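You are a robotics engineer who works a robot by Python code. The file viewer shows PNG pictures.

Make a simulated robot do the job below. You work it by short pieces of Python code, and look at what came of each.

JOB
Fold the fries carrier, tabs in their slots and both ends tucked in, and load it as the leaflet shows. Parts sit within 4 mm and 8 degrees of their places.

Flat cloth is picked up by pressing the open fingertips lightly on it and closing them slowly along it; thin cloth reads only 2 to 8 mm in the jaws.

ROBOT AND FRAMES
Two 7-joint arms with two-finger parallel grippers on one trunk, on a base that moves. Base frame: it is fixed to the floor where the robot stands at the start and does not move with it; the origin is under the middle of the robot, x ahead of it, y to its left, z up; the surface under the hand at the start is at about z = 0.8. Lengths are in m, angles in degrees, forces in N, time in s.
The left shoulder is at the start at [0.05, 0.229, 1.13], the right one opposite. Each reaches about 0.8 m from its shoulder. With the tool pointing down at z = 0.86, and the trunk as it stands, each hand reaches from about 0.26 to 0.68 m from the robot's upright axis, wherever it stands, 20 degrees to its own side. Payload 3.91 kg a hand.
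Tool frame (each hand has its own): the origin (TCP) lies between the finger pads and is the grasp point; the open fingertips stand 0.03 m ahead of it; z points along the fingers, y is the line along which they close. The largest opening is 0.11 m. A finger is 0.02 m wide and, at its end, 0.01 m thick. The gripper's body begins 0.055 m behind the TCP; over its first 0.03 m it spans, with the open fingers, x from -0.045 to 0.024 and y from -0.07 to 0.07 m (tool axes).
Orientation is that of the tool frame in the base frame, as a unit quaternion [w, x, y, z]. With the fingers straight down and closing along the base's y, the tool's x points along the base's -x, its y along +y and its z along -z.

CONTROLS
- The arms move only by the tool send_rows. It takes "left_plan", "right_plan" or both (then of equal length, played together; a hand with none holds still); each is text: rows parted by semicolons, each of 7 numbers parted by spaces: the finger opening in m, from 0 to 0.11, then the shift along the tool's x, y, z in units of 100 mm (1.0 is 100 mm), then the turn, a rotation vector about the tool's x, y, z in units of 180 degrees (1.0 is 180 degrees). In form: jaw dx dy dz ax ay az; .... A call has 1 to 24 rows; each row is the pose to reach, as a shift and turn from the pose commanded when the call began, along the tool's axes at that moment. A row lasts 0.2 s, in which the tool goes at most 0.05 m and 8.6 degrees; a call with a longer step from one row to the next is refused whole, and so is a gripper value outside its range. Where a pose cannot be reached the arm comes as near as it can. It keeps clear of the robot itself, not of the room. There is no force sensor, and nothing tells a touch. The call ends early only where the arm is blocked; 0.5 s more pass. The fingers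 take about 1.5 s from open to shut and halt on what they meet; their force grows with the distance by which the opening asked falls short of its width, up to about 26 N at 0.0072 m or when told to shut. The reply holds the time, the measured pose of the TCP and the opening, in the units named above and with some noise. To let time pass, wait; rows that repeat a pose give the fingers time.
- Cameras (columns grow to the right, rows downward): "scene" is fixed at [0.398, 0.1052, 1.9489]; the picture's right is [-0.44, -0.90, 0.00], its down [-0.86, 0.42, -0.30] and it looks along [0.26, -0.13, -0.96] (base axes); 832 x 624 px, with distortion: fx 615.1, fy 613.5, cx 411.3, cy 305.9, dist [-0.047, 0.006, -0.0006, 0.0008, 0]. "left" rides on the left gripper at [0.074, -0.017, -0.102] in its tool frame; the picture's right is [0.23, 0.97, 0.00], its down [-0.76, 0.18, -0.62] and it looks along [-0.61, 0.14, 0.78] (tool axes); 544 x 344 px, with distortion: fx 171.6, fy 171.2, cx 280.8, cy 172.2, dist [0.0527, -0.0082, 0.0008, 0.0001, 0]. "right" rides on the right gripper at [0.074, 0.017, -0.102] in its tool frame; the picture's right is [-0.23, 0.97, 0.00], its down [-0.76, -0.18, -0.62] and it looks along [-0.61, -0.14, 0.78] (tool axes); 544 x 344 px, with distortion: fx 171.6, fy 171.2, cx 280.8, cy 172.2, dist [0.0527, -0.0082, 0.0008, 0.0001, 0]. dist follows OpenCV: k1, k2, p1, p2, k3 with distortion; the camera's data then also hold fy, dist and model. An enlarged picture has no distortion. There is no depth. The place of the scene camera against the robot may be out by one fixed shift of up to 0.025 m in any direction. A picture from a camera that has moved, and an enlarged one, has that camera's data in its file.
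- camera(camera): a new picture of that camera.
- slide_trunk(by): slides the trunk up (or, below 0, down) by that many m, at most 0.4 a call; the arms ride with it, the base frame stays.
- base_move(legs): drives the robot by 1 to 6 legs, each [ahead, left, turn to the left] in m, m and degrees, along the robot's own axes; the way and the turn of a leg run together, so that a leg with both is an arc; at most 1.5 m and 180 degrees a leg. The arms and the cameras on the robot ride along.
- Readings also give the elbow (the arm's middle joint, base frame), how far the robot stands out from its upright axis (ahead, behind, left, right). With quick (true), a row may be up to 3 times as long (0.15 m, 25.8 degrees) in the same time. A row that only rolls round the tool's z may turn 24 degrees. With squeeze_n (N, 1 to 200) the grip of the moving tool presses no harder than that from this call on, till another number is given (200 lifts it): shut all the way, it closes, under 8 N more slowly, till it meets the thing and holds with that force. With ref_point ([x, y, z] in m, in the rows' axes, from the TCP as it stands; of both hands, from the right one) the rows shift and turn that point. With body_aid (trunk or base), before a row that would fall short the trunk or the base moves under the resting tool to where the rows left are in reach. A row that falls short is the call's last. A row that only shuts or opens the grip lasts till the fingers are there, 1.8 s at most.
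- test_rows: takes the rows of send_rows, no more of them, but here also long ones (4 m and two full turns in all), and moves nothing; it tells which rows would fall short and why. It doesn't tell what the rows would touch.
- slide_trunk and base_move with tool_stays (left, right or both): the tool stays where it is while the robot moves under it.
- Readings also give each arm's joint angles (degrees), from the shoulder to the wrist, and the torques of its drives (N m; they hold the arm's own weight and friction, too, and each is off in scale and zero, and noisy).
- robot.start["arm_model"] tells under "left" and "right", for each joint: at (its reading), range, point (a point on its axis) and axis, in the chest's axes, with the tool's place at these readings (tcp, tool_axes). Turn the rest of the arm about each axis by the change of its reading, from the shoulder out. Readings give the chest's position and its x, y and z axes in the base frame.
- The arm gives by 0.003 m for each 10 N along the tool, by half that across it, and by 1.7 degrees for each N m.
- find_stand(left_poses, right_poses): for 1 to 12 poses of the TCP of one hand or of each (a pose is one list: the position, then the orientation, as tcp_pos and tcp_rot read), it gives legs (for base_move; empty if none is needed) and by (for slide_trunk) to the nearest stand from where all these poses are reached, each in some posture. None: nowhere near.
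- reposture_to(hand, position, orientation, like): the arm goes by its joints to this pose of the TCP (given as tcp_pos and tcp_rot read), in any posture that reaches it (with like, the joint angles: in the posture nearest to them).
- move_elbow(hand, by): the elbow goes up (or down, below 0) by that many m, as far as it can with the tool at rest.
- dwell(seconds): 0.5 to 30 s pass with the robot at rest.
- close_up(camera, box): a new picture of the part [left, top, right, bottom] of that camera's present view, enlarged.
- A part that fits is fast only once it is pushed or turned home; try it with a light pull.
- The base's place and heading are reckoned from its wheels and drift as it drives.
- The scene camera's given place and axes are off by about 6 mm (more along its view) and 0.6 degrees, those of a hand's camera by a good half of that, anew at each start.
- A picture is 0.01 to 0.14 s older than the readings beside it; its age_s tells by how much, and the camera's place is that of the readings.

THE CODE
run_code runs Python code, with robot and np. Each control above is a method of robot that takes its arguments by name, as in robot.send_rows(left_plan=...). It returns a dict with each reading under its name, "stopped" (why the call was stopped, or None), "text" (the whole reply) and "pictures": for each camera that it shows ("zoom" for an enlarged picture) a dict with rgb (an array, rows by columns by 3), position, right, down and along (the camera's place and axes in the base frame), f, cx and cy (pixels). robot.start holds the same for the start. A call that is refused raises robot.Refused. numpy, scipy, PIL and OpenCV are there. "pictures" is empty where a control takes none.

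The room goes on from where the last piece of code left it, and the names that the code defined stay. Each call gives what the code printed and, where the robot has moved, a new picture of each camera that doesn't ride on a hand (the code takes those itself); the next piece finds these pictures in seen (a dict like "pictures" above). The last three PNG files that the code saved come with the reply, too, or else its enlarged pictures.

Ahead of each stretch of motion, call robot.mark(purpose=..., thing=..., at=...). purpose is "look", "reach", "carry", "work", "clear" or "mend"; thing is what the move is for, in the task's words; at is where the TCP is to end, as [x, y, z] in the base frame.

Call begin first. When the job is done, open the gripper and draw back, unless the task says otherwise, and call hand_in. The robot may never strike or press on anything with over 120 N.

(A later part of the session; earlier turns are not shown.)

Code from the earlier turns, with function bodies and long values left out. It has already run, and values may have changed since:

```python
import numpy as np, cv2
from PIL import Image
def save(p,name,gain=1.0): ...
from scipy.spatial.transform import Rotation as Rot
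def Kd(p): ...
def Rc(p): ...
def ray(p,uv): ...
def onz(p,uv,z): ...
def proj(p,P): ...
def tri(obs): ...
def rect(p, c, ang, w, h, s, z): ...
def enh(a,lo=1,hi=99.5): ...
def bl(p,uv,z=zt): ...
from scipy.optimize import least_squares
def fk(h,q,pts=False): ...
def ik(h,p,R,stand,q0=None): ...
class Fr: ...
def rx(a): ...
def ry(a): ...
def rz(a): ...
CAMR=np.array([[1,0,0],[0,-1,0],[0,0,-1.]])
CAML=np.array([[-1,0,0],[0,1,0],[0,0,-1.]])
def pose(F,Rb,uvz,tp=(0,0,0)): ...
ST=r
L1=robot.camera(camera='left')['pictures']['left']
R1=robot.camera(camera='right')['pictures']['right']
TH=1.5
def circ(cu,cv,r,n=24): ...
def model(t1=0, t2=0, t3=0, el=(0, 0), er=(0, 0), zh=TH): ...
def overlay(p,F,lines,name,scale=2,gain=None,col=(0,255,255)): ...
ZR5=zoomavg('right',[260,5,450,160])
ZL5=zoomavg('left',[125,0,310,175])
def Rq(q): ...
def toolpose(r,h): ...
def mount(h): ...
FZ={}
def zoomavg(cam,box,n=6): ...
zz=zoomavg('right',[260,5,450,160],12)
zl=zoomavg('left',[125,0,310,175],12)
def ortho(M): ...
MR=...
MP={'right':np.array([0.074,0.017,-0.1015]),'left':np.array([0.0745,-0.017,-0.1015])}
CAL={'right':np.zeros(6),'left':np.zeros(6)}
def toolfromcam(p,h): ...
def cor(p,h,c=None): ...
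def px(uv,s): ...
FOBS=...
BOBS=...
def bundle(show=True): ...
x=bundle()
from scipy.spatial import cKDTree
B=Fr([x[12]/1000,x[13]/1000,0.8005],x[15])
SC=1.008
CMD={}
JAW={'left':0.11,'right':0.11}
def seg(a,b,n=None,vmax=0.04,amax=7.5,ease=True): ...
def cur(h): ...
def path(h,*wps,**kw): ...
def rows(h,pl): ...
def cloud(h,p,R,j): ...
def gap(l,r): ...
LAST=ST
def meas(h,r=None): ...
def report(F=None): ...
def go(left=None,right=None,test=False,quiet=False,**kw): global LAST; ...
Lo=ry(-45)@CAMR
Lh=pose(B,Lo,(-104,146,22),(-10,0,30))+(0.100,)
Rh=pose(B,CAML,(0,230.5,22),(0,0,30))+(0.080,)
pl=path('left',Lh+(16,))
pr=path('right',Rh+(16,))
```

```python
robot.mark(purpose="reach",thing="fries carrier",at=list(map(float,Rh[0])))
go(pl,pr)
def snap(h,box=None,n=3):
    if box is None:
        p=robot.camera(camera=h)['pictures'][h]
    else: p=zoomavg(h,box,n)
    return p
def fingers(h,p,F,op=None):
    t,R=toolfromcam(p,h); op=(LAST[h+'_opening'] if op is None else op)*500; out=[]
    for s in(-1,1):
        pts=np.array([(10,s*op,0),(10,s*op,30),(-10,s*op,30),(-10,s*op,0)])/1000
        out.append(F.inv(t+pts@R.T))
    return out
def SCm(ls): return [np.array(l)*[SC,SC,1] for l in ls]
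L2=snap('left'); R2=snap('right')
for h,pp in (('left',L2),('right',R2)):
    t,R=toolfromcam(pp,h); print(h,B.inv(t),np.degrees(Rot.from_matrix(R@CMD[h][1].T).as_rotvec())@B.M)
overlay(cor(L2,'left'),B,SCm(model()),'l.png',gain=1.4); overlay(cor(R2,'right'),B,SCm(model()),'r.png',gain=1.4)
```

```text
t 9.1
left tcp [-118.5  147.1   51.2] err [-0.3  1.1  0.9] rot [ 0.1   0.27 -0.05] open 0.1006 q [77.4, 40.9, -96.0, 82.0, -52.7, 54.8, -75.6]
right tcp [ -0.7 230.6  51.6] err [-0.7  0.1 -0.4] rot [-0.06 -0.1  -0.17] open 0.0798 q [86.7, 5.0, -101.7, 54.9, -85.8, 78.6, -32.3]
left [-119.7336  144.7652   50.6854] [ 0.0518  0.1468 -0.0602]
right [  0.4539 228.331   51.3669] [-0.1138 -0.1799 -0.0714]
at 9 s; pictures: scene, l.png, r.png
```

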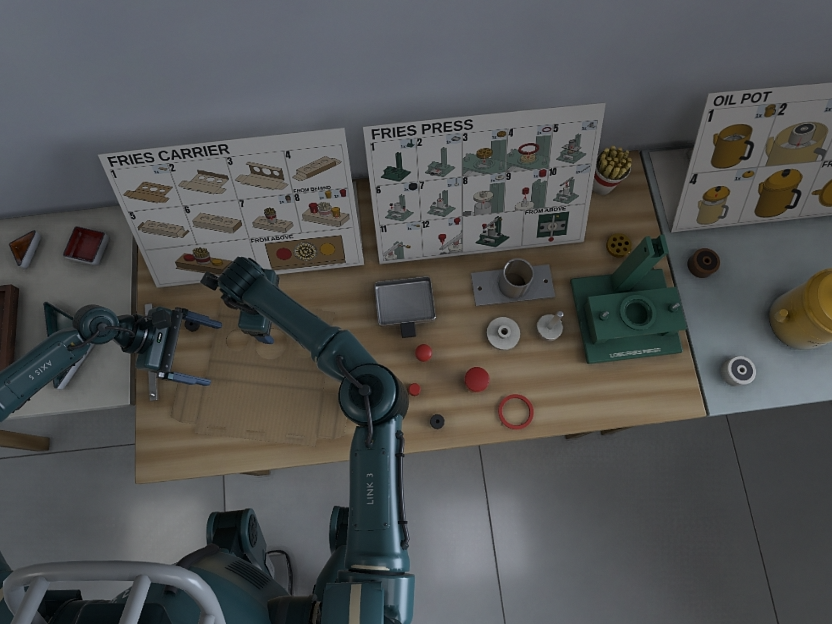

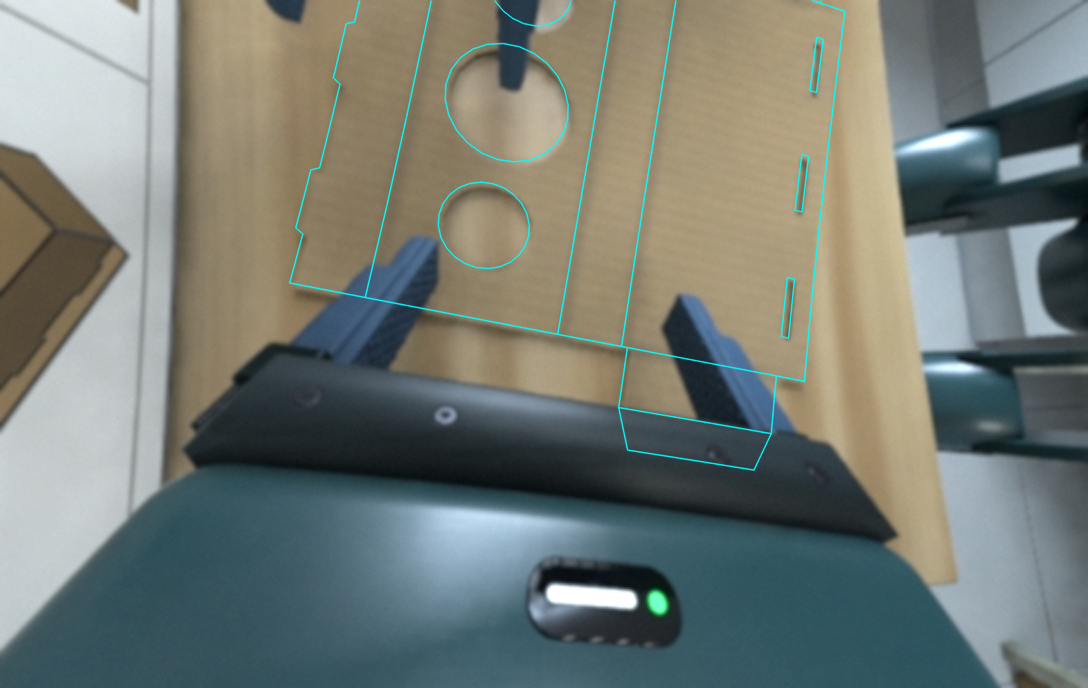

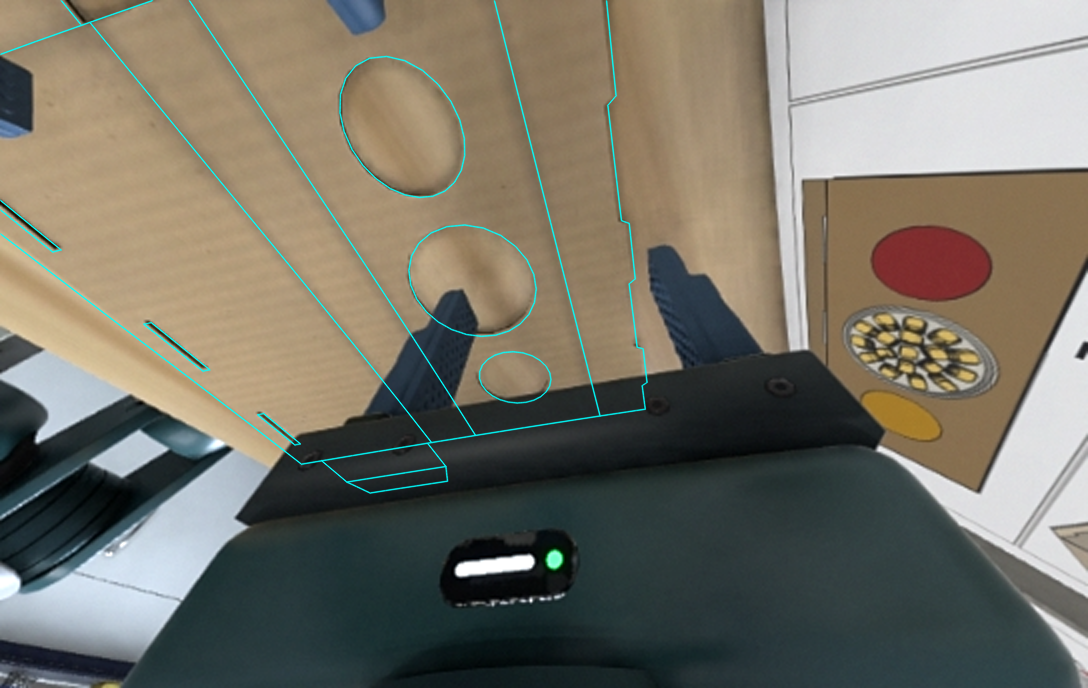

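```python
for i in range(4):
    LAST=robot.dwell(seconds=0.5)
    s=''
    for h in('left','right'):
        pp=snap(h); t,R=toolfromcam(pp,h)
        s+=f"{h} {np.round(B.inv(LAST[h+'_tcp_pos']),1)} cam {np.round(B.inv(t),1)} | "
    print(s,LAST['chest position'],LAST['robot x, y, heading'])
Image.fromarray(np.zeros((8,8,3),np.uint8)).save('n.png')
```

```text
left [-118.5  147.1   51.3] cam [-119.8  144.8   50.8] | right [ -0.8 230.4  51.6] cam [  0.4 228.3  51.5] |  [0.3357, 0.4595, 1.1246] [0.3346, 0.4579, -23.9]
left [-118.6  147.2   51.3] cam [-119.8  144.8   50.8] | right [ -0.7 230.5  51.6] cam [  0.4 228.2  51.5] |  [0.3357, 0.4595, 1.1246] [0.3346, 0.4579, -23.9]
left [-118.5  147.1   51.2] cam [-119.8  144.7   50.7] | right [ -0.7 230.5  51.6] cam [  0.4 228.3  51.5] |  [0.3357, 0.4595, 1.1246] [0.3346, 0.4579, -23.9]
left [-118.5  147.1   51.2] cam [-119.8  144.7   50.8] | right [ -0.7 230.5  51.6] cam [  0.4 228.2  51.5] |  [0.3357, 0.4595, 1.1246] [0.3346, 0.4579, -23.9]
at 11 s; pictures: scene, n.png
```

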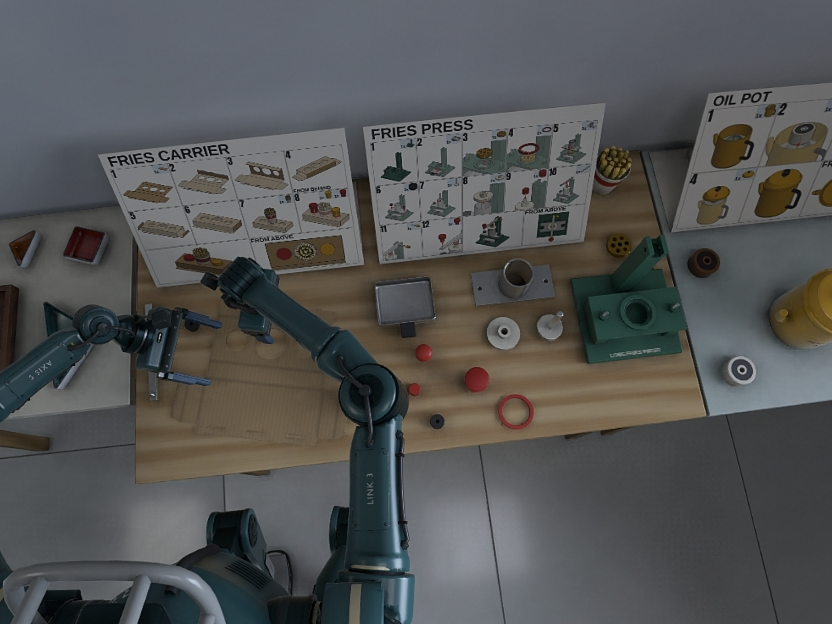

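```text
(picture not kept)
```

```python
ZR6=zoomavg('right',[190,20,340,120],3); overlay(cor(ZR6,'right'),B,[],'a0.png')
ZR7=zoomavg('right',[195,105,345,205],3); overlay(cor(ZR7,'right'),B,[],'a1.png')
ZR8=zoomavg('right',[0,80,170,230],3); overlay(cor(ZR8,'right'),B,[],'a2.png')
```

```text
at 11 s; pictures: a0.png, a1.png, a2.png
```

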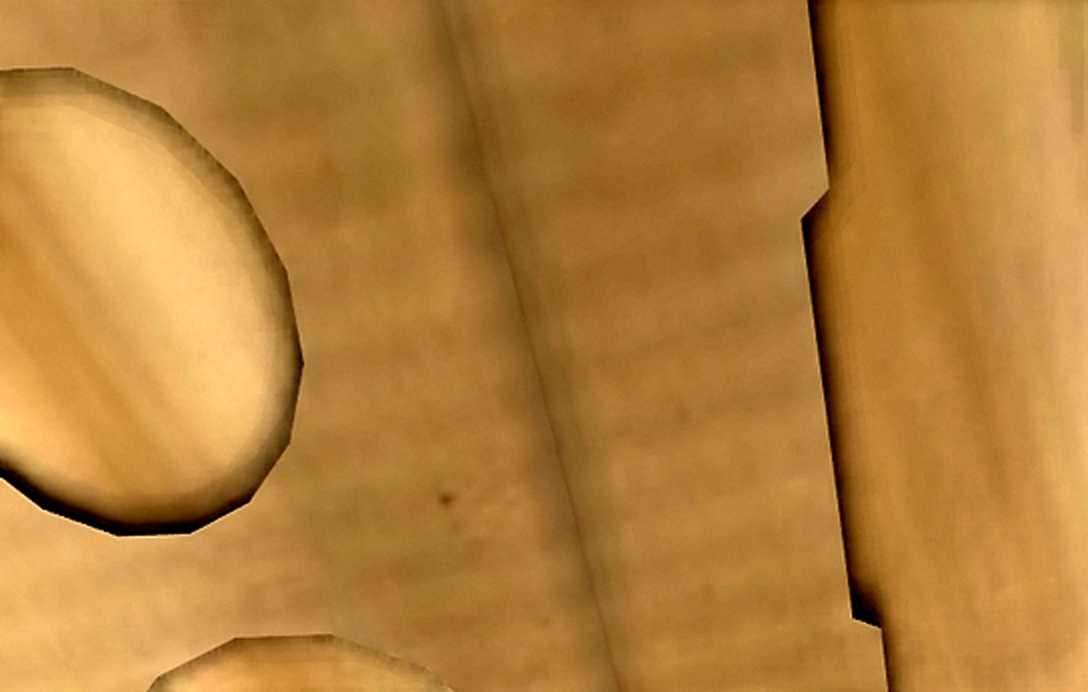

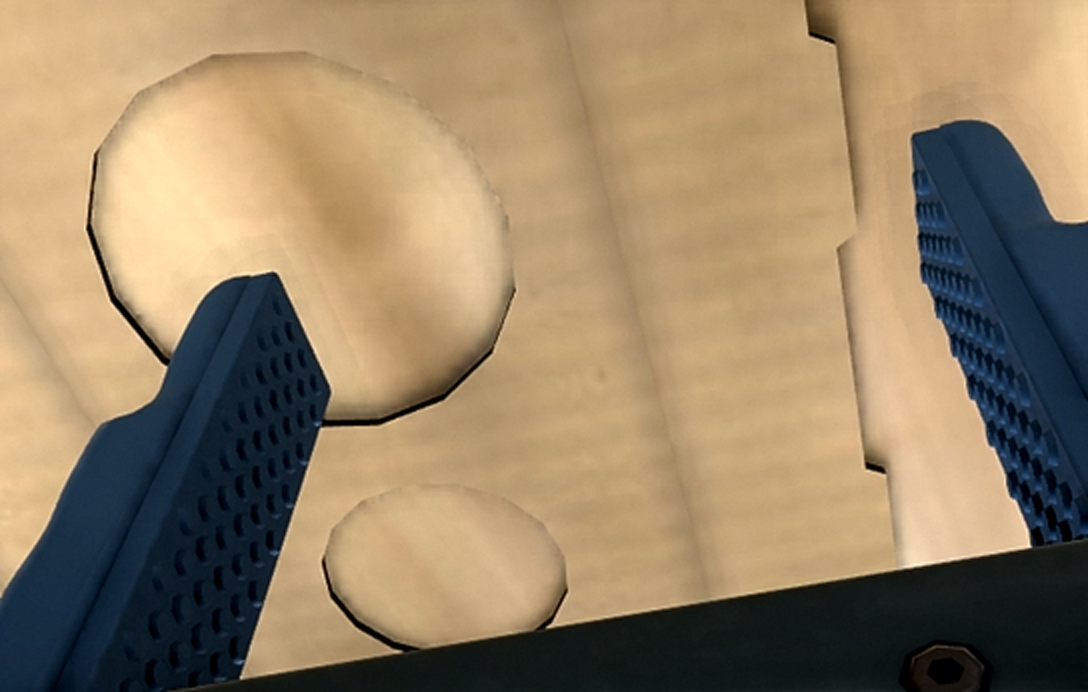

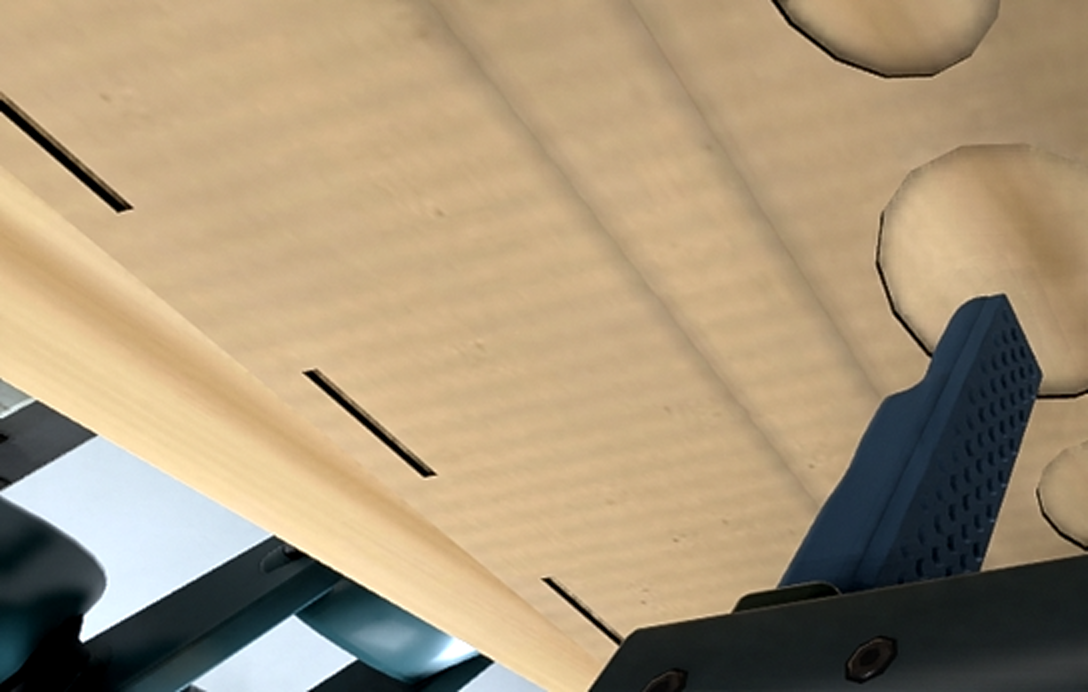

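```python
FOBS=[(h,p,uv,(s[0],s[1],55)) for h,p,uv,s in FOBS]
FOBS+=[('right',ZR7,px((911,133),2),(1,1,39.9)),('right',ZR7,px((274,271),2),(1,-1,39.9)),('right',ZR7,px((330,393),2),(-1,-1,39.9))]
V2=[('right',ZR6,px(a,2),b) for a,b in [((829,188),(-60,262.5)),((802,218),(-58,259.3)),((852,617),(-16,259.3)),((881,628),(-14,262.5))]]
V2+=[('right',ZR7,px(a,2),b) for a,b in [((808,33),(-16,259.3)),((835,43),(-14,262.5)),((857,231),(14,262.5)),((838,249),(16,259.3)),((864,463),(58,259.3)),((887,473),(60,262.5))]]
V2+=[('right',ZR8,px(a,2),b) for a,b in [((118,212),(-57,11.6)),((134,207),(-57,16)),((302,372),(-17,11.6)),((317,368),(-17,16)),((425,477),(17,11.6)),((438,474),(17,16)),((541,578),(57,11.6)),((552,576),(57,16))]]
VIEWS=[[o for o in BOBS if o[0]=='right'],[o for o in BOBS if o[0]=='left'],V2]
def bundle(show=True):
    nv=len(VIEWS)
    def f(x):
        c={'right':x[0:6],'left':x[6:12]}; sc=x[16]; fg=x[17:20]; res=[]
        for h,p,uv,(sx,sy,op) in FOBS:
            t,R=toolfromcam(p,h); X=t+R@np.array([sx*fg[0],sy*(op+fg[1]),fg[2]])/1000
            res+=list((proj(cor(p,h,c[h]),X)[0]-uv)/p['f']/0.0015)
        for k,V in enumerate(VIEWS):
            d=x[20+3*k:23+3*k]; F=Fr((x[12:15]+d)/1000,x[15]); res+=list(d/np.array([1,1,0.6]))
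            for h,p,uv,b in V:
                res+=list((proj(cor(p,h,c[h]),F.P(b[0]*sc,b[1]*sc,TH))[0]-uv)/p['f']/0.0015)
        for h in c: res+=list(c[h][:3]/2.5)+list(c[h][3:]/0.3)
        res+=[(sc-1)/0.012,(fg[0]-10)/0.7,(fg[1])/0.7,(fg[2]-30)/0.5]
        return np.array(res)
    x0=np.r_[CAL['right'],CAL['left'],B.o*1000,B.ang,1,10,0,30,np.zeros(3*nv)]
    s=least_squares(f,x0); sd=np.sqrt(np.diag(np.linalg.inv(s.jac.T@s.jac)))
    if show: print(np.round(s.x,3)); print(np.round(sd,3)); print(np.round(s.fun[-60:],1))
    return s.x
x=bundle()
Fv=Fr((x[12:15]+x[26:29])/1000,x[15]); t,R=toolfromcam(ZR7,'right'); print('right tcp in blank',Fv.inv(t),'edge v',262.5*x[16])
```

```text
[  0.152   2.194  -4.704  -0.218   0.13   -0.042  -1.994   0.679  -0.122   0.043  -0.112  -0.207 644.765 328.853 800.128 -31.728   1.012   9.807
   0.889  30.193   0.425  -0.346  -0.143  -0.003  -0.264   0.555  -0.421   0.61   -0.412]
[0.534 0.255 0.915 0.062 0.096 0.083 0.58  0.483 0.863 0.147 0.15  0.09  0.705 0.698 1.149 0.082 0.003 0.095 0.309 0.485 0.787 0.727 0.512 0.781
 0.808 0.52  0.839 0.684 0.545]
[ 0.1 -0.2 -0.8  0.9  1.  -0.4  0.6 -0.7 -0.2 -0.3 -0.7  0.5  0.4 -1.1 -0.4 -1.7  0.4  0.   0.1 -0.3  0.3  0.6 -0.6 -0.2  0.9  2.6 -0.6  0.1 -0.7
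  0.4  0.2  0.7 -0.3 -0.5  0.1 -0.1 -0.4  0.3  0.7  0.4  0.1 -0.1  1.8 -0.4  0.1  0.9 -1.9 -0.7  0.4 -0.1 -0.8  0.3 -0.   0.1 -0.4 -0.7  1.  -0.3
  1.3  0.4]
right tcp in blank [  0.7877 230.3972  52.2491] edge v 265.6750660049305
at 11 s; pictures: none, as the robot has not moved
```

```python
CAL['right']=x[0:6].copy(); CAL['left']=x[6:12].copy(); SC=1.012
Lp=pose(B,Lo,(-104,146,-2.5),(-10,0,30))+(0.100,)
Rp=pose(B,CAML,(-0.5,231.8,-0.8),(0,0,30))+(0.080,)
robot.mark(purpose="reach",thing="fries carrier",at=list(map(float,Rp[0])))
tq0={h:np.array(LAST[h+'_joint torques']) for h in('left','right')}
go(path('left',Lp+(5,)),path('right',Rp+(5,)))
for h in tq0: print(h,np.array(LAST[h+'_joint torques'])-tq0[h])
ZR9=zoomavg('right',[190,60,400,200],3); overlay(cor(ZR9,'right'),B,[],'a0.png')
L3=snap('left'); overlay(cor(L3,'left'),B,[],'l.png',gain=1.4)
for h,pp in (('left',L3),('right',ZR9)):
    t,R=toolfromcam(pp,h); print(h,B.inv(t))
```

```text
t 12.4
left tcp [-119.1  147.7   30.2] err [-0.9  1.7  4.4] rot [ 0.08 -0.3  -0.05] open 0.1009 q [74.6, 39.9, -95.6, 79.6, -52.6, 54.1, -78.3]
right tcp [  0.2 230.6  29.7] err [ 0.7 -1.2  0.5] rot [-0.06 -0.1  -0.17] open 0.0797 q [84.3, 3.9, -102.4, 52.1, -86.6, 76.7, -33.7]
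left [-2.6   0.43 -2.12 -1.16 -0.7  -0.19 -0.15]
right [ 0.23 -0.2  -0.3   0.45 -0.02 -0.13  0.04]
left [-119.4107  145.9395   29.0184]
right [ -0.1828 231.2435  29.7469]
at 12 s; pictures: scene, a0.png, l.png
```

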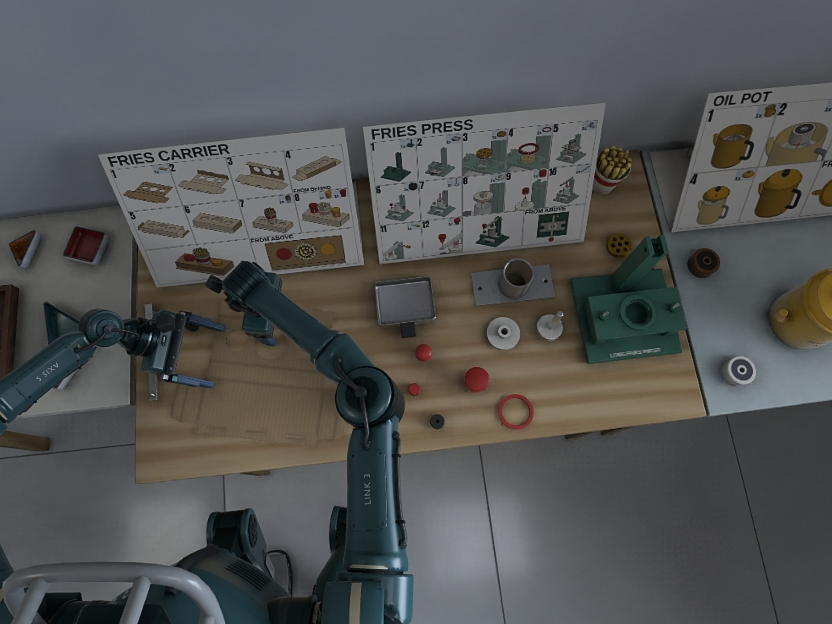

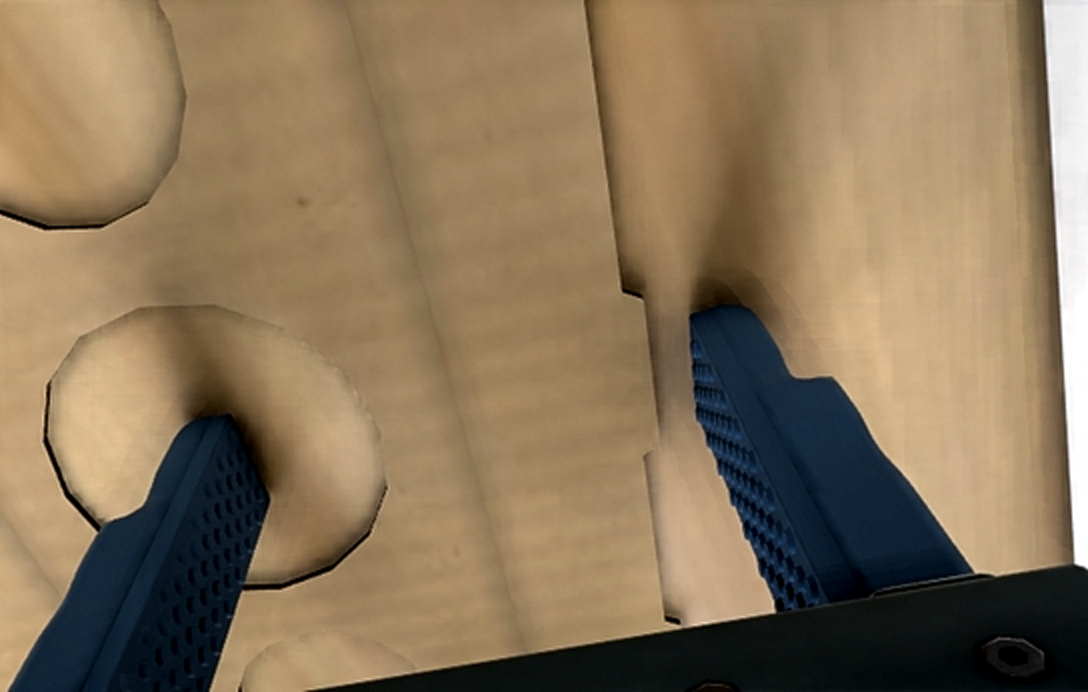

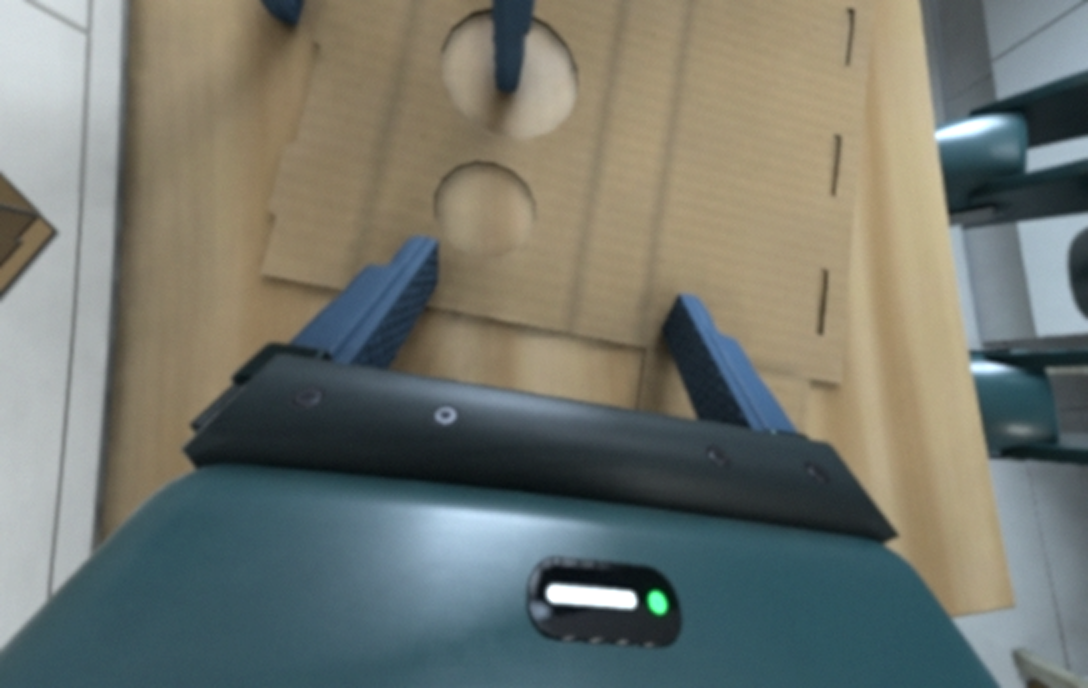

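```python
def jac(h,r):
    q=np.array(r[h+'_joint angles']); C=np.array(r['chest axes']).T
    p0,R0=fk(h,q); J=np.zeros((6,7))
    for i in range(7):
        dq=q.copy(); dq[i]+=0.01; p,R=fk(h,dq)
        J[:3,i]=C@(p-p0)/np.radians(0.01); J[3:,i]=C@Rot.from_matrix(R@R0.T).as_rotvec()/np.radians(0.01)
    return J
def force(h,dt,r=None):
    J=jac(h,r or LAST)[:3]; return -np.linalg.lstsq(J.T,dt,rcond=None)[0]@B.M
for h in tq0: print(h,force(h,np.array(LAST[h+'_joint torques'])-tq0[h]))
def pnp(h,obs,F0,free=(0,1,2,3)):
    def mk(x):
        y=np.r_[F0.o*1000,F0.ang]; y[list(free)]+=x; return Fr(y[:3]/1000,y[3])
    def f(x):
        F=mk(x); return np.concatenate([(proj(cor(p,h),F.P(b[0]*SC,b[1]*SC,b[2] if len(b)>2 else TH))[0]-uv)/p['f']/0.0015 for p,uv,b in obs])
    s=least_squares(f,np.zeros(len(free))); print('res',np.round(s.fun,1),'sd',np.round(np.sqrt(np.diag(np.linalg.inv(s.jac.T@s.jac))),2)); return mk(s.x)
ZR10=zoomavg('right',[0,50,170,230],3); overlay(cor(ZR10,'right'),B,[],'a0.png')
ZR11=zoomavg('right',[250,0,380,100],3); overlay(cor(ZR11,'right'),B,[],'a1.png')
```

```text
left [ 0.1429 -1.9293  6.8702]
right [ 0.0174  0.5738 -0.3953]
at 12 s; pictures: a0.png, a1.png
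```

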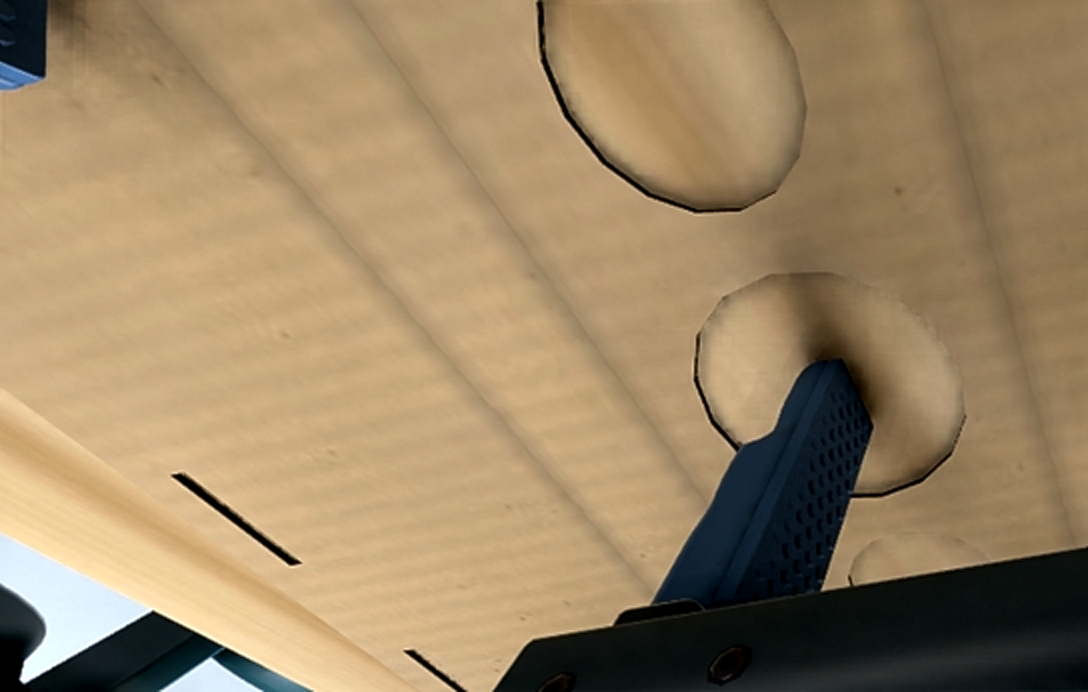

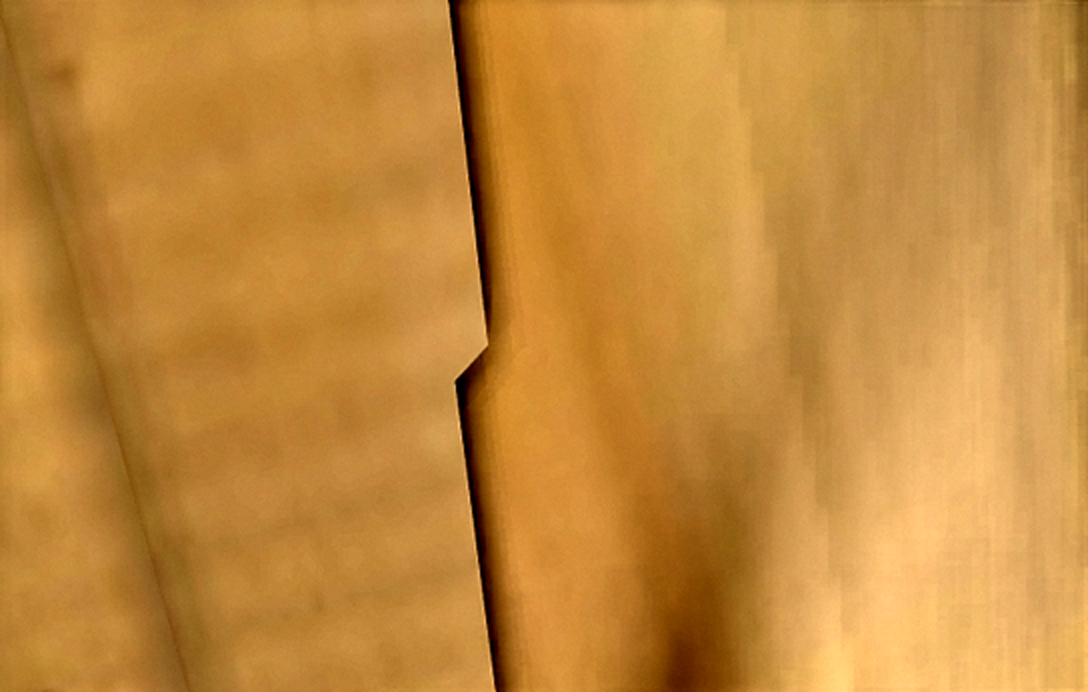

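```python
obs=[(ZR9,px(a,2),b) for a,b in [((622,290),(-16,259.3)),((643,297),(-14,262.5)),((660,440),(14,262.5)),((645,455),(16,259.3)),((664,618),(58,259.3)),((680,624),(60,262.5))]]
obs+=[(ZR11,px(a,2),b) for a,b in [((488,346),(-60,262.5)),((455,381),(-58,259.3))]]
obs+=[(ZR10,px(a,2),b) for a,b in [((170,476),(-17,11.6)),((185,472),(-17,16)),((289,566),(17,11.6)),((302,563),(17,16)),((403,651),(57,11.6)),((414,649),(57,16))]]
Fv=pnp('right',obs,B); t,R=toolfromcam(ZR9,'right'); print(Fv.inv(t),Fv.ang,B.inv(Fv.o))
```

```text
res [-0.3 -0.2  0.   0.1  0.1  2.6 -1.1  0.8  0.9  1.8  0.9  0.4 -0.7 -1.3 -0.4 -0.6 -0.3 -1.3 -1.3 -0.5  1.5 -0.3  1.3  0.2  0.  -0.6  0.7 -0.5] sd [0.09 0.09 0.1  0.03]
[  0.8519 232.074   30.3571] -31.762176439539335 [-1.3848 -0.8289 -0.6101]
at 12 s; pictures: none, as the robot has not moved
```

```python
def sh(h,du=0,dv=0,dz=0,j=None,F=None):
    F=F or B; return (CMD[h][0]+F.M@np.array([du,dv,dz])/1000,CMD[h][1],JAW[h] if j is None else j)
robot.mark(purpose="work",thing="fries carrier: tabbed wall",at=list(map(float,CMD['right'][0])))
go([sh('left',dz=-3.5)],[sh('right',dz=-0.3)],quiet=True)
tq1={h:np.array(LAST[h+'_joint torques']) for h in('left','right')}
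go(right=[sh('right',j=0.060)]*2,squeeze_n=3)
for h in tq0: print(h,force(h,np.array(LAST[h+'_joint torques'])-tq0[h]))
Z=zoomavg('right',[190,60,400,200],3); overlay(cor(Z,'right'),B,[],'a0.png')
```

```text
t 15.1
left tcp [-118.9  147.5   29.9] err [-0.8  1.5  7.6] rot [ 0.07 -0.49 -0.33] open 0.1009 q [74.3, 39.8, -95.3, 79.2, -52.2, 54.5, -79.0]
right tcp [  0.1 232.2  28.6] err [ 0.6  0.4 -0.3] rot [ 0.26 -0.01 -0.17] open 0.0612 q [84.3, 4.0, -102.3, 52.1, -86.8, 76.4, -33.6]
left [-1.4964 -4.6762 15.7329]
right [-0.9255  5.2676 -0.1091]
at 15 s; pictures: scene, a0.png
```

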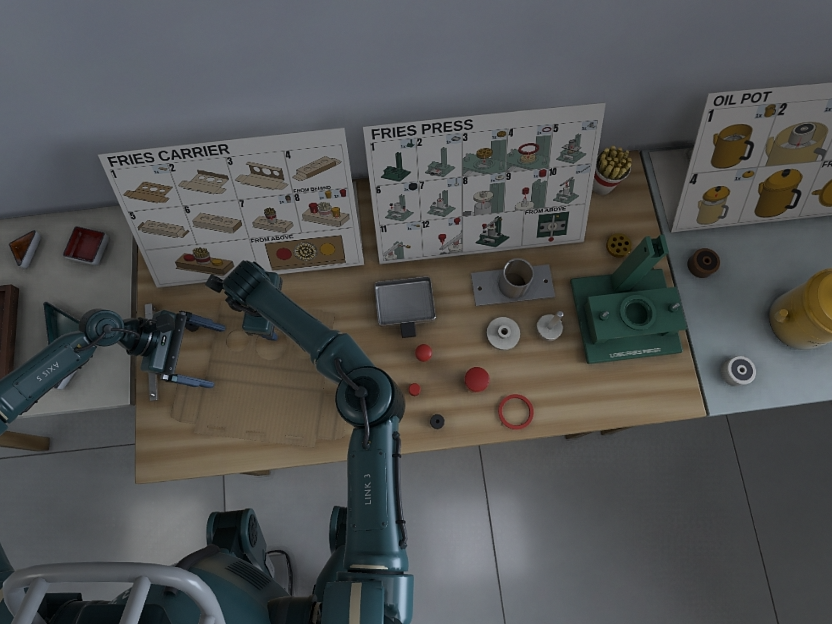

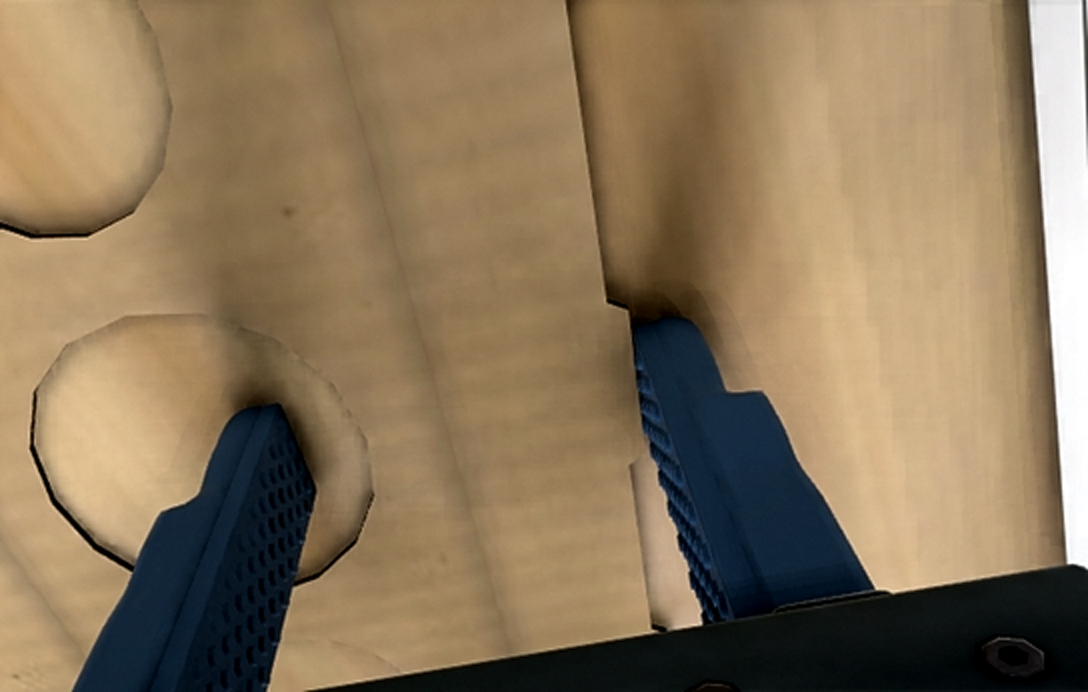

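```python
pl=[sh('right',dz=z,j=j) for z,j in ((1.5,0.052),(4.5,0.052),(8,0.048),(11,0.048),(14,0.048))]
go(right=pl,squeeze_n=3)
for h in tq0: print(h,force(h,np.array(LAST[h+'_joint torques'])-tq0[h]))
Z=zoomavg('right',[170,20,400,200],3); overlay(cor(Z,'right'),B,[],'a0.png')
L3=snap('left'); overlay(cor(L3,'left'),B,[],'l.png',gain=1.4)
```

```text
t 16.7
left tcp [-118.9  147.5   29.9] err [-0.8  1.5  7.6] rot [ 0.07 -0.49 -0.33] open 0.1009 q [74.2, 39.7, -95.3, 79.2, -52.2, 54.6, -79.1]
right tcp [ -0.4 231.7  42.8] err [ 0.1 -0.1 -0.1] rot [ 0.1  -0.06 -0.17] open 0.0473 q [85.5, 4.5, -101.8, 53.3, -86.2, 77.7, -33.3]
left [ 0.2989 -1.9182 13.2024]
right [ 1.015  -0.5207  1.0277]
at 17 s; pictures: scene, a0.png, l.png
```

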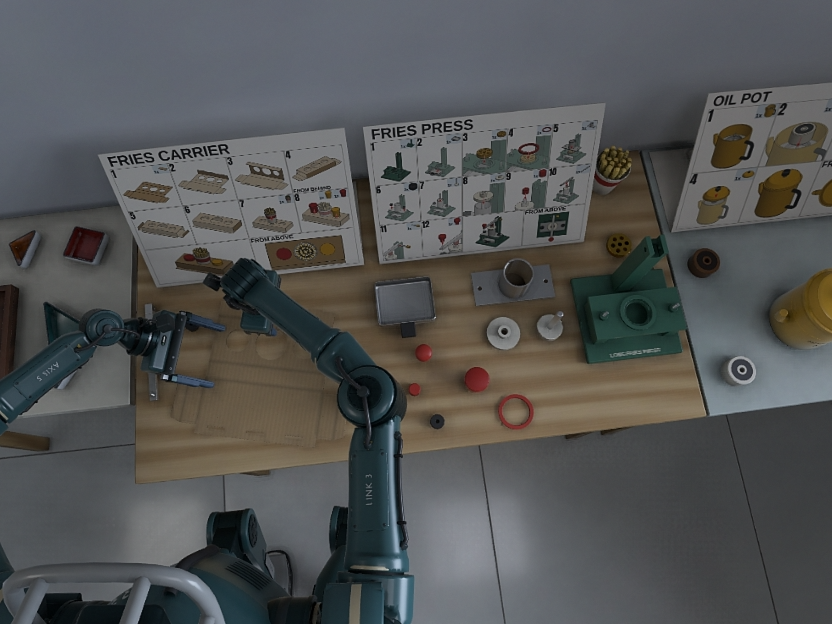

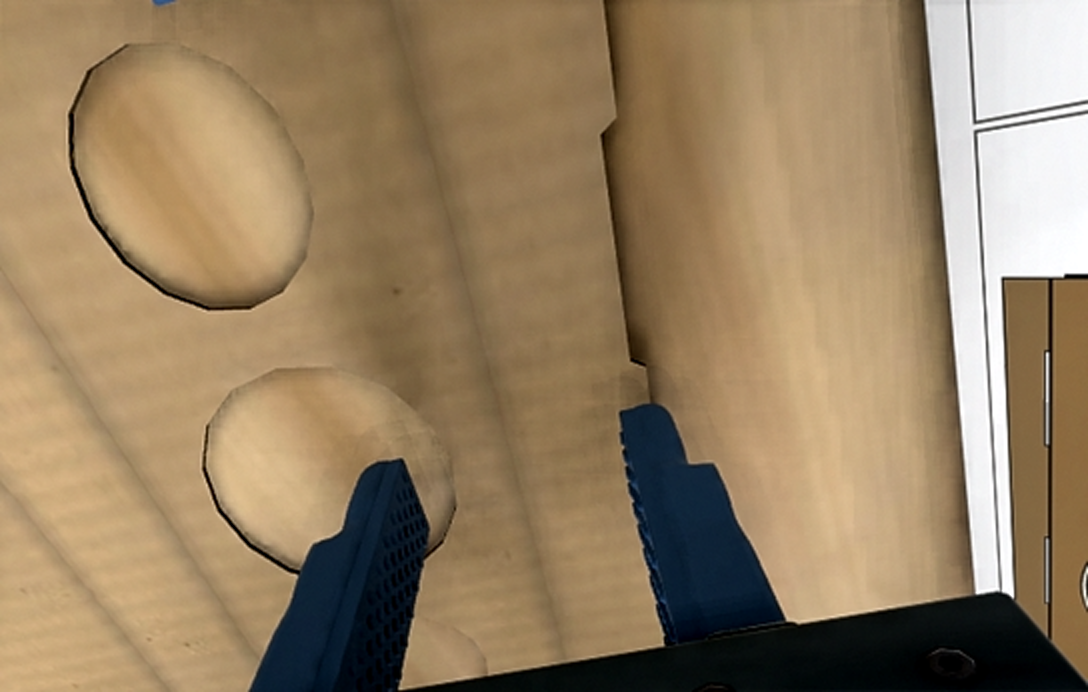

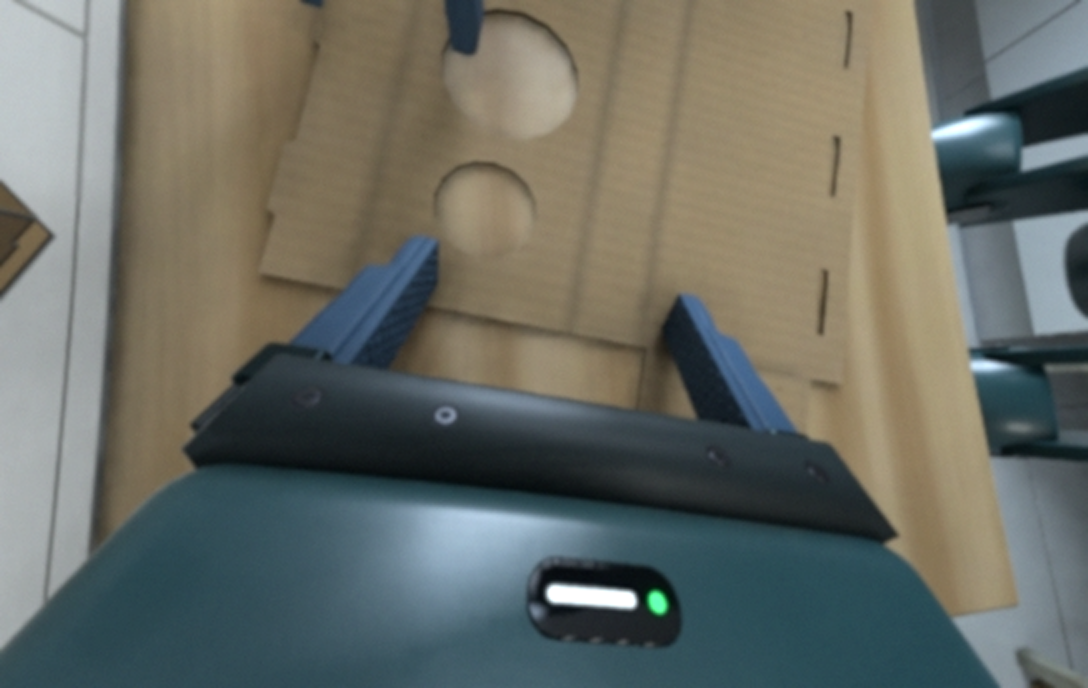

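```python
Za=zoomavg('right',[250,0,380,110],3); overlay(cor(Za,'right'),B,SCm(model()),'a0.png')
Zb=zoomavg('right',[280,90,360,190],3); overlay(cor(Zb,'right'),B,[],'a1.png')
Zl=zoomavg('left',[110,80,230,170],3); overlay(cor(Zl,'left'),B,[],'a2.png')
```

```text
at 17 s; pictures: a0.png, a1.png, a2.png
```

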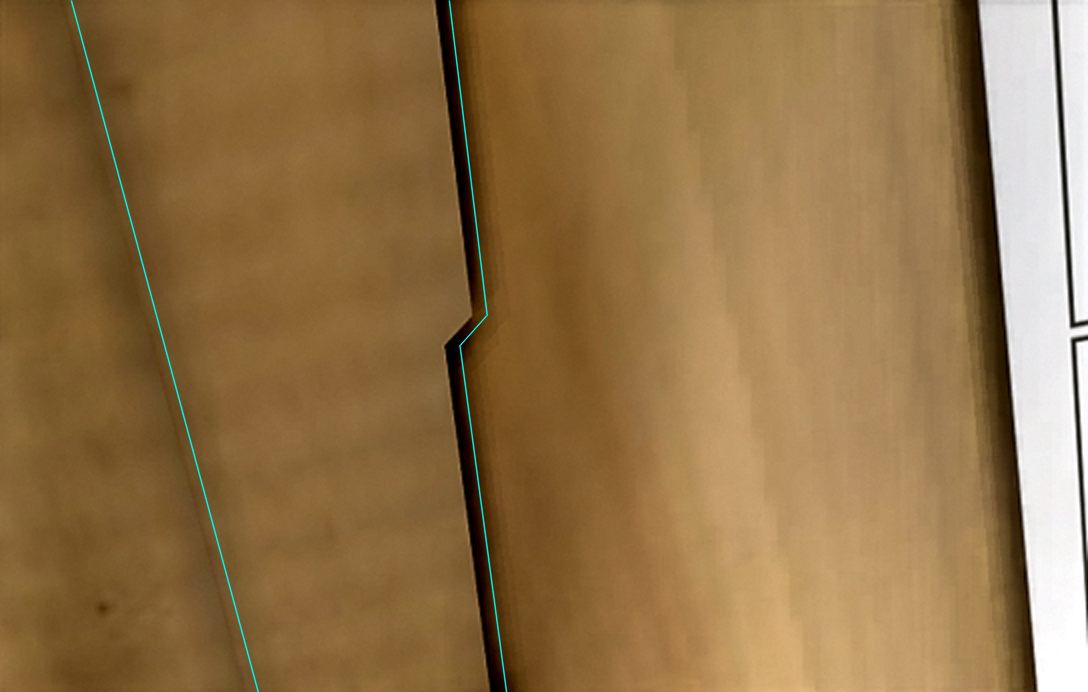

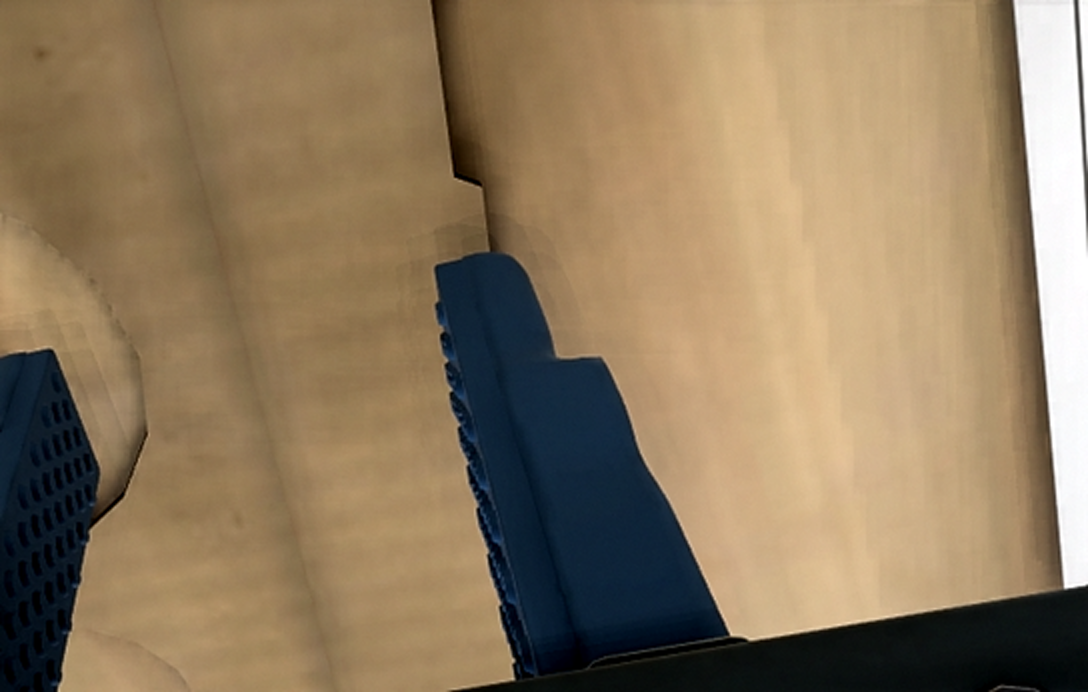

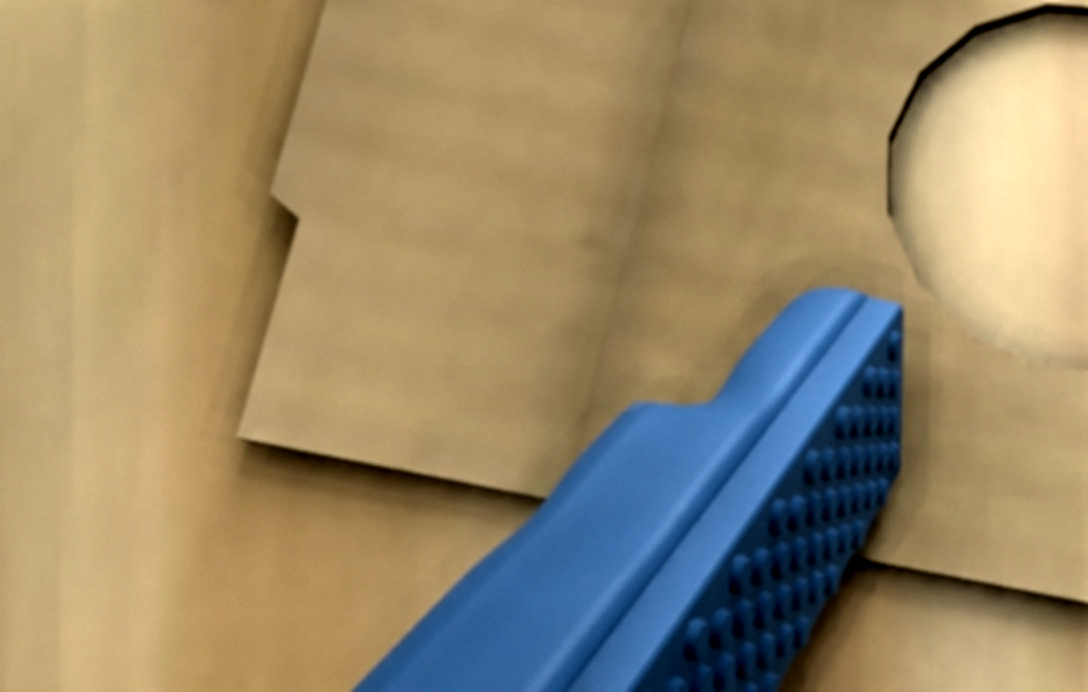

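```python
robot.mark(purpose="mend",thing="fries carrier: tabbed wall",at=list(map(float,B.P(0,226,33))))
def RP(vpad,z,j,u=-0.5,tilt=0): # far pad's lower edge at (u,vpad,z)
    return pose(B,rx(tilt)@CAML,(u,vpad,z),(0,j*500+0.9,30))+(j,)
pr=[RP(264,10,0.070),RP(269,6,0.070),RP(269,0,0.070),RP(268,-1.2,0.070),RP(265,-1.4,0.070),RP(261.5,-1.4,0.070)]
pl=[sh('left',dz=-2.5)]*6
go(pl,pr,squeeze_n=200)
def forces():
    print('F',{h:np.round(force(h,np.array(LAST[h+'_joint torques'])-tq0[h]),1) for h in tq0})
forces()
Z=zoomavg('right',[250,60,380,170],3); overlay(cor(Z,'right'),B,[],'a0.png')
Zl=zoomavg('left',[110,0,230,170],3); overlay(cor(Zl,'left'),B,[],'a1.png')
```

```text
t 18.4
left tcp [-117.3  149.1   29.8] err [ 0.8  3.1 10. ] rot [ 0.2  -0.61 -0.11] open 0.1009 q [74.1, 39.5, -95.1, 78.9, -52.1, 54.3, -78.9]
right tcp [  1.7 226.7  30.3] err [2.2 1.1 1.7] rot [ 0.26 -0.01 -0.17] open 0.0712 q [84.5, 4.9, -102.4, 54.5, -87.1, 76.3, -32.1]
F {'left': array([ 0.2, -0.3, 17.4]), 'right': array([-1.1,  4.7,  0.3])}
at 18 s; pictures: scene, a0.png, a1.png
```

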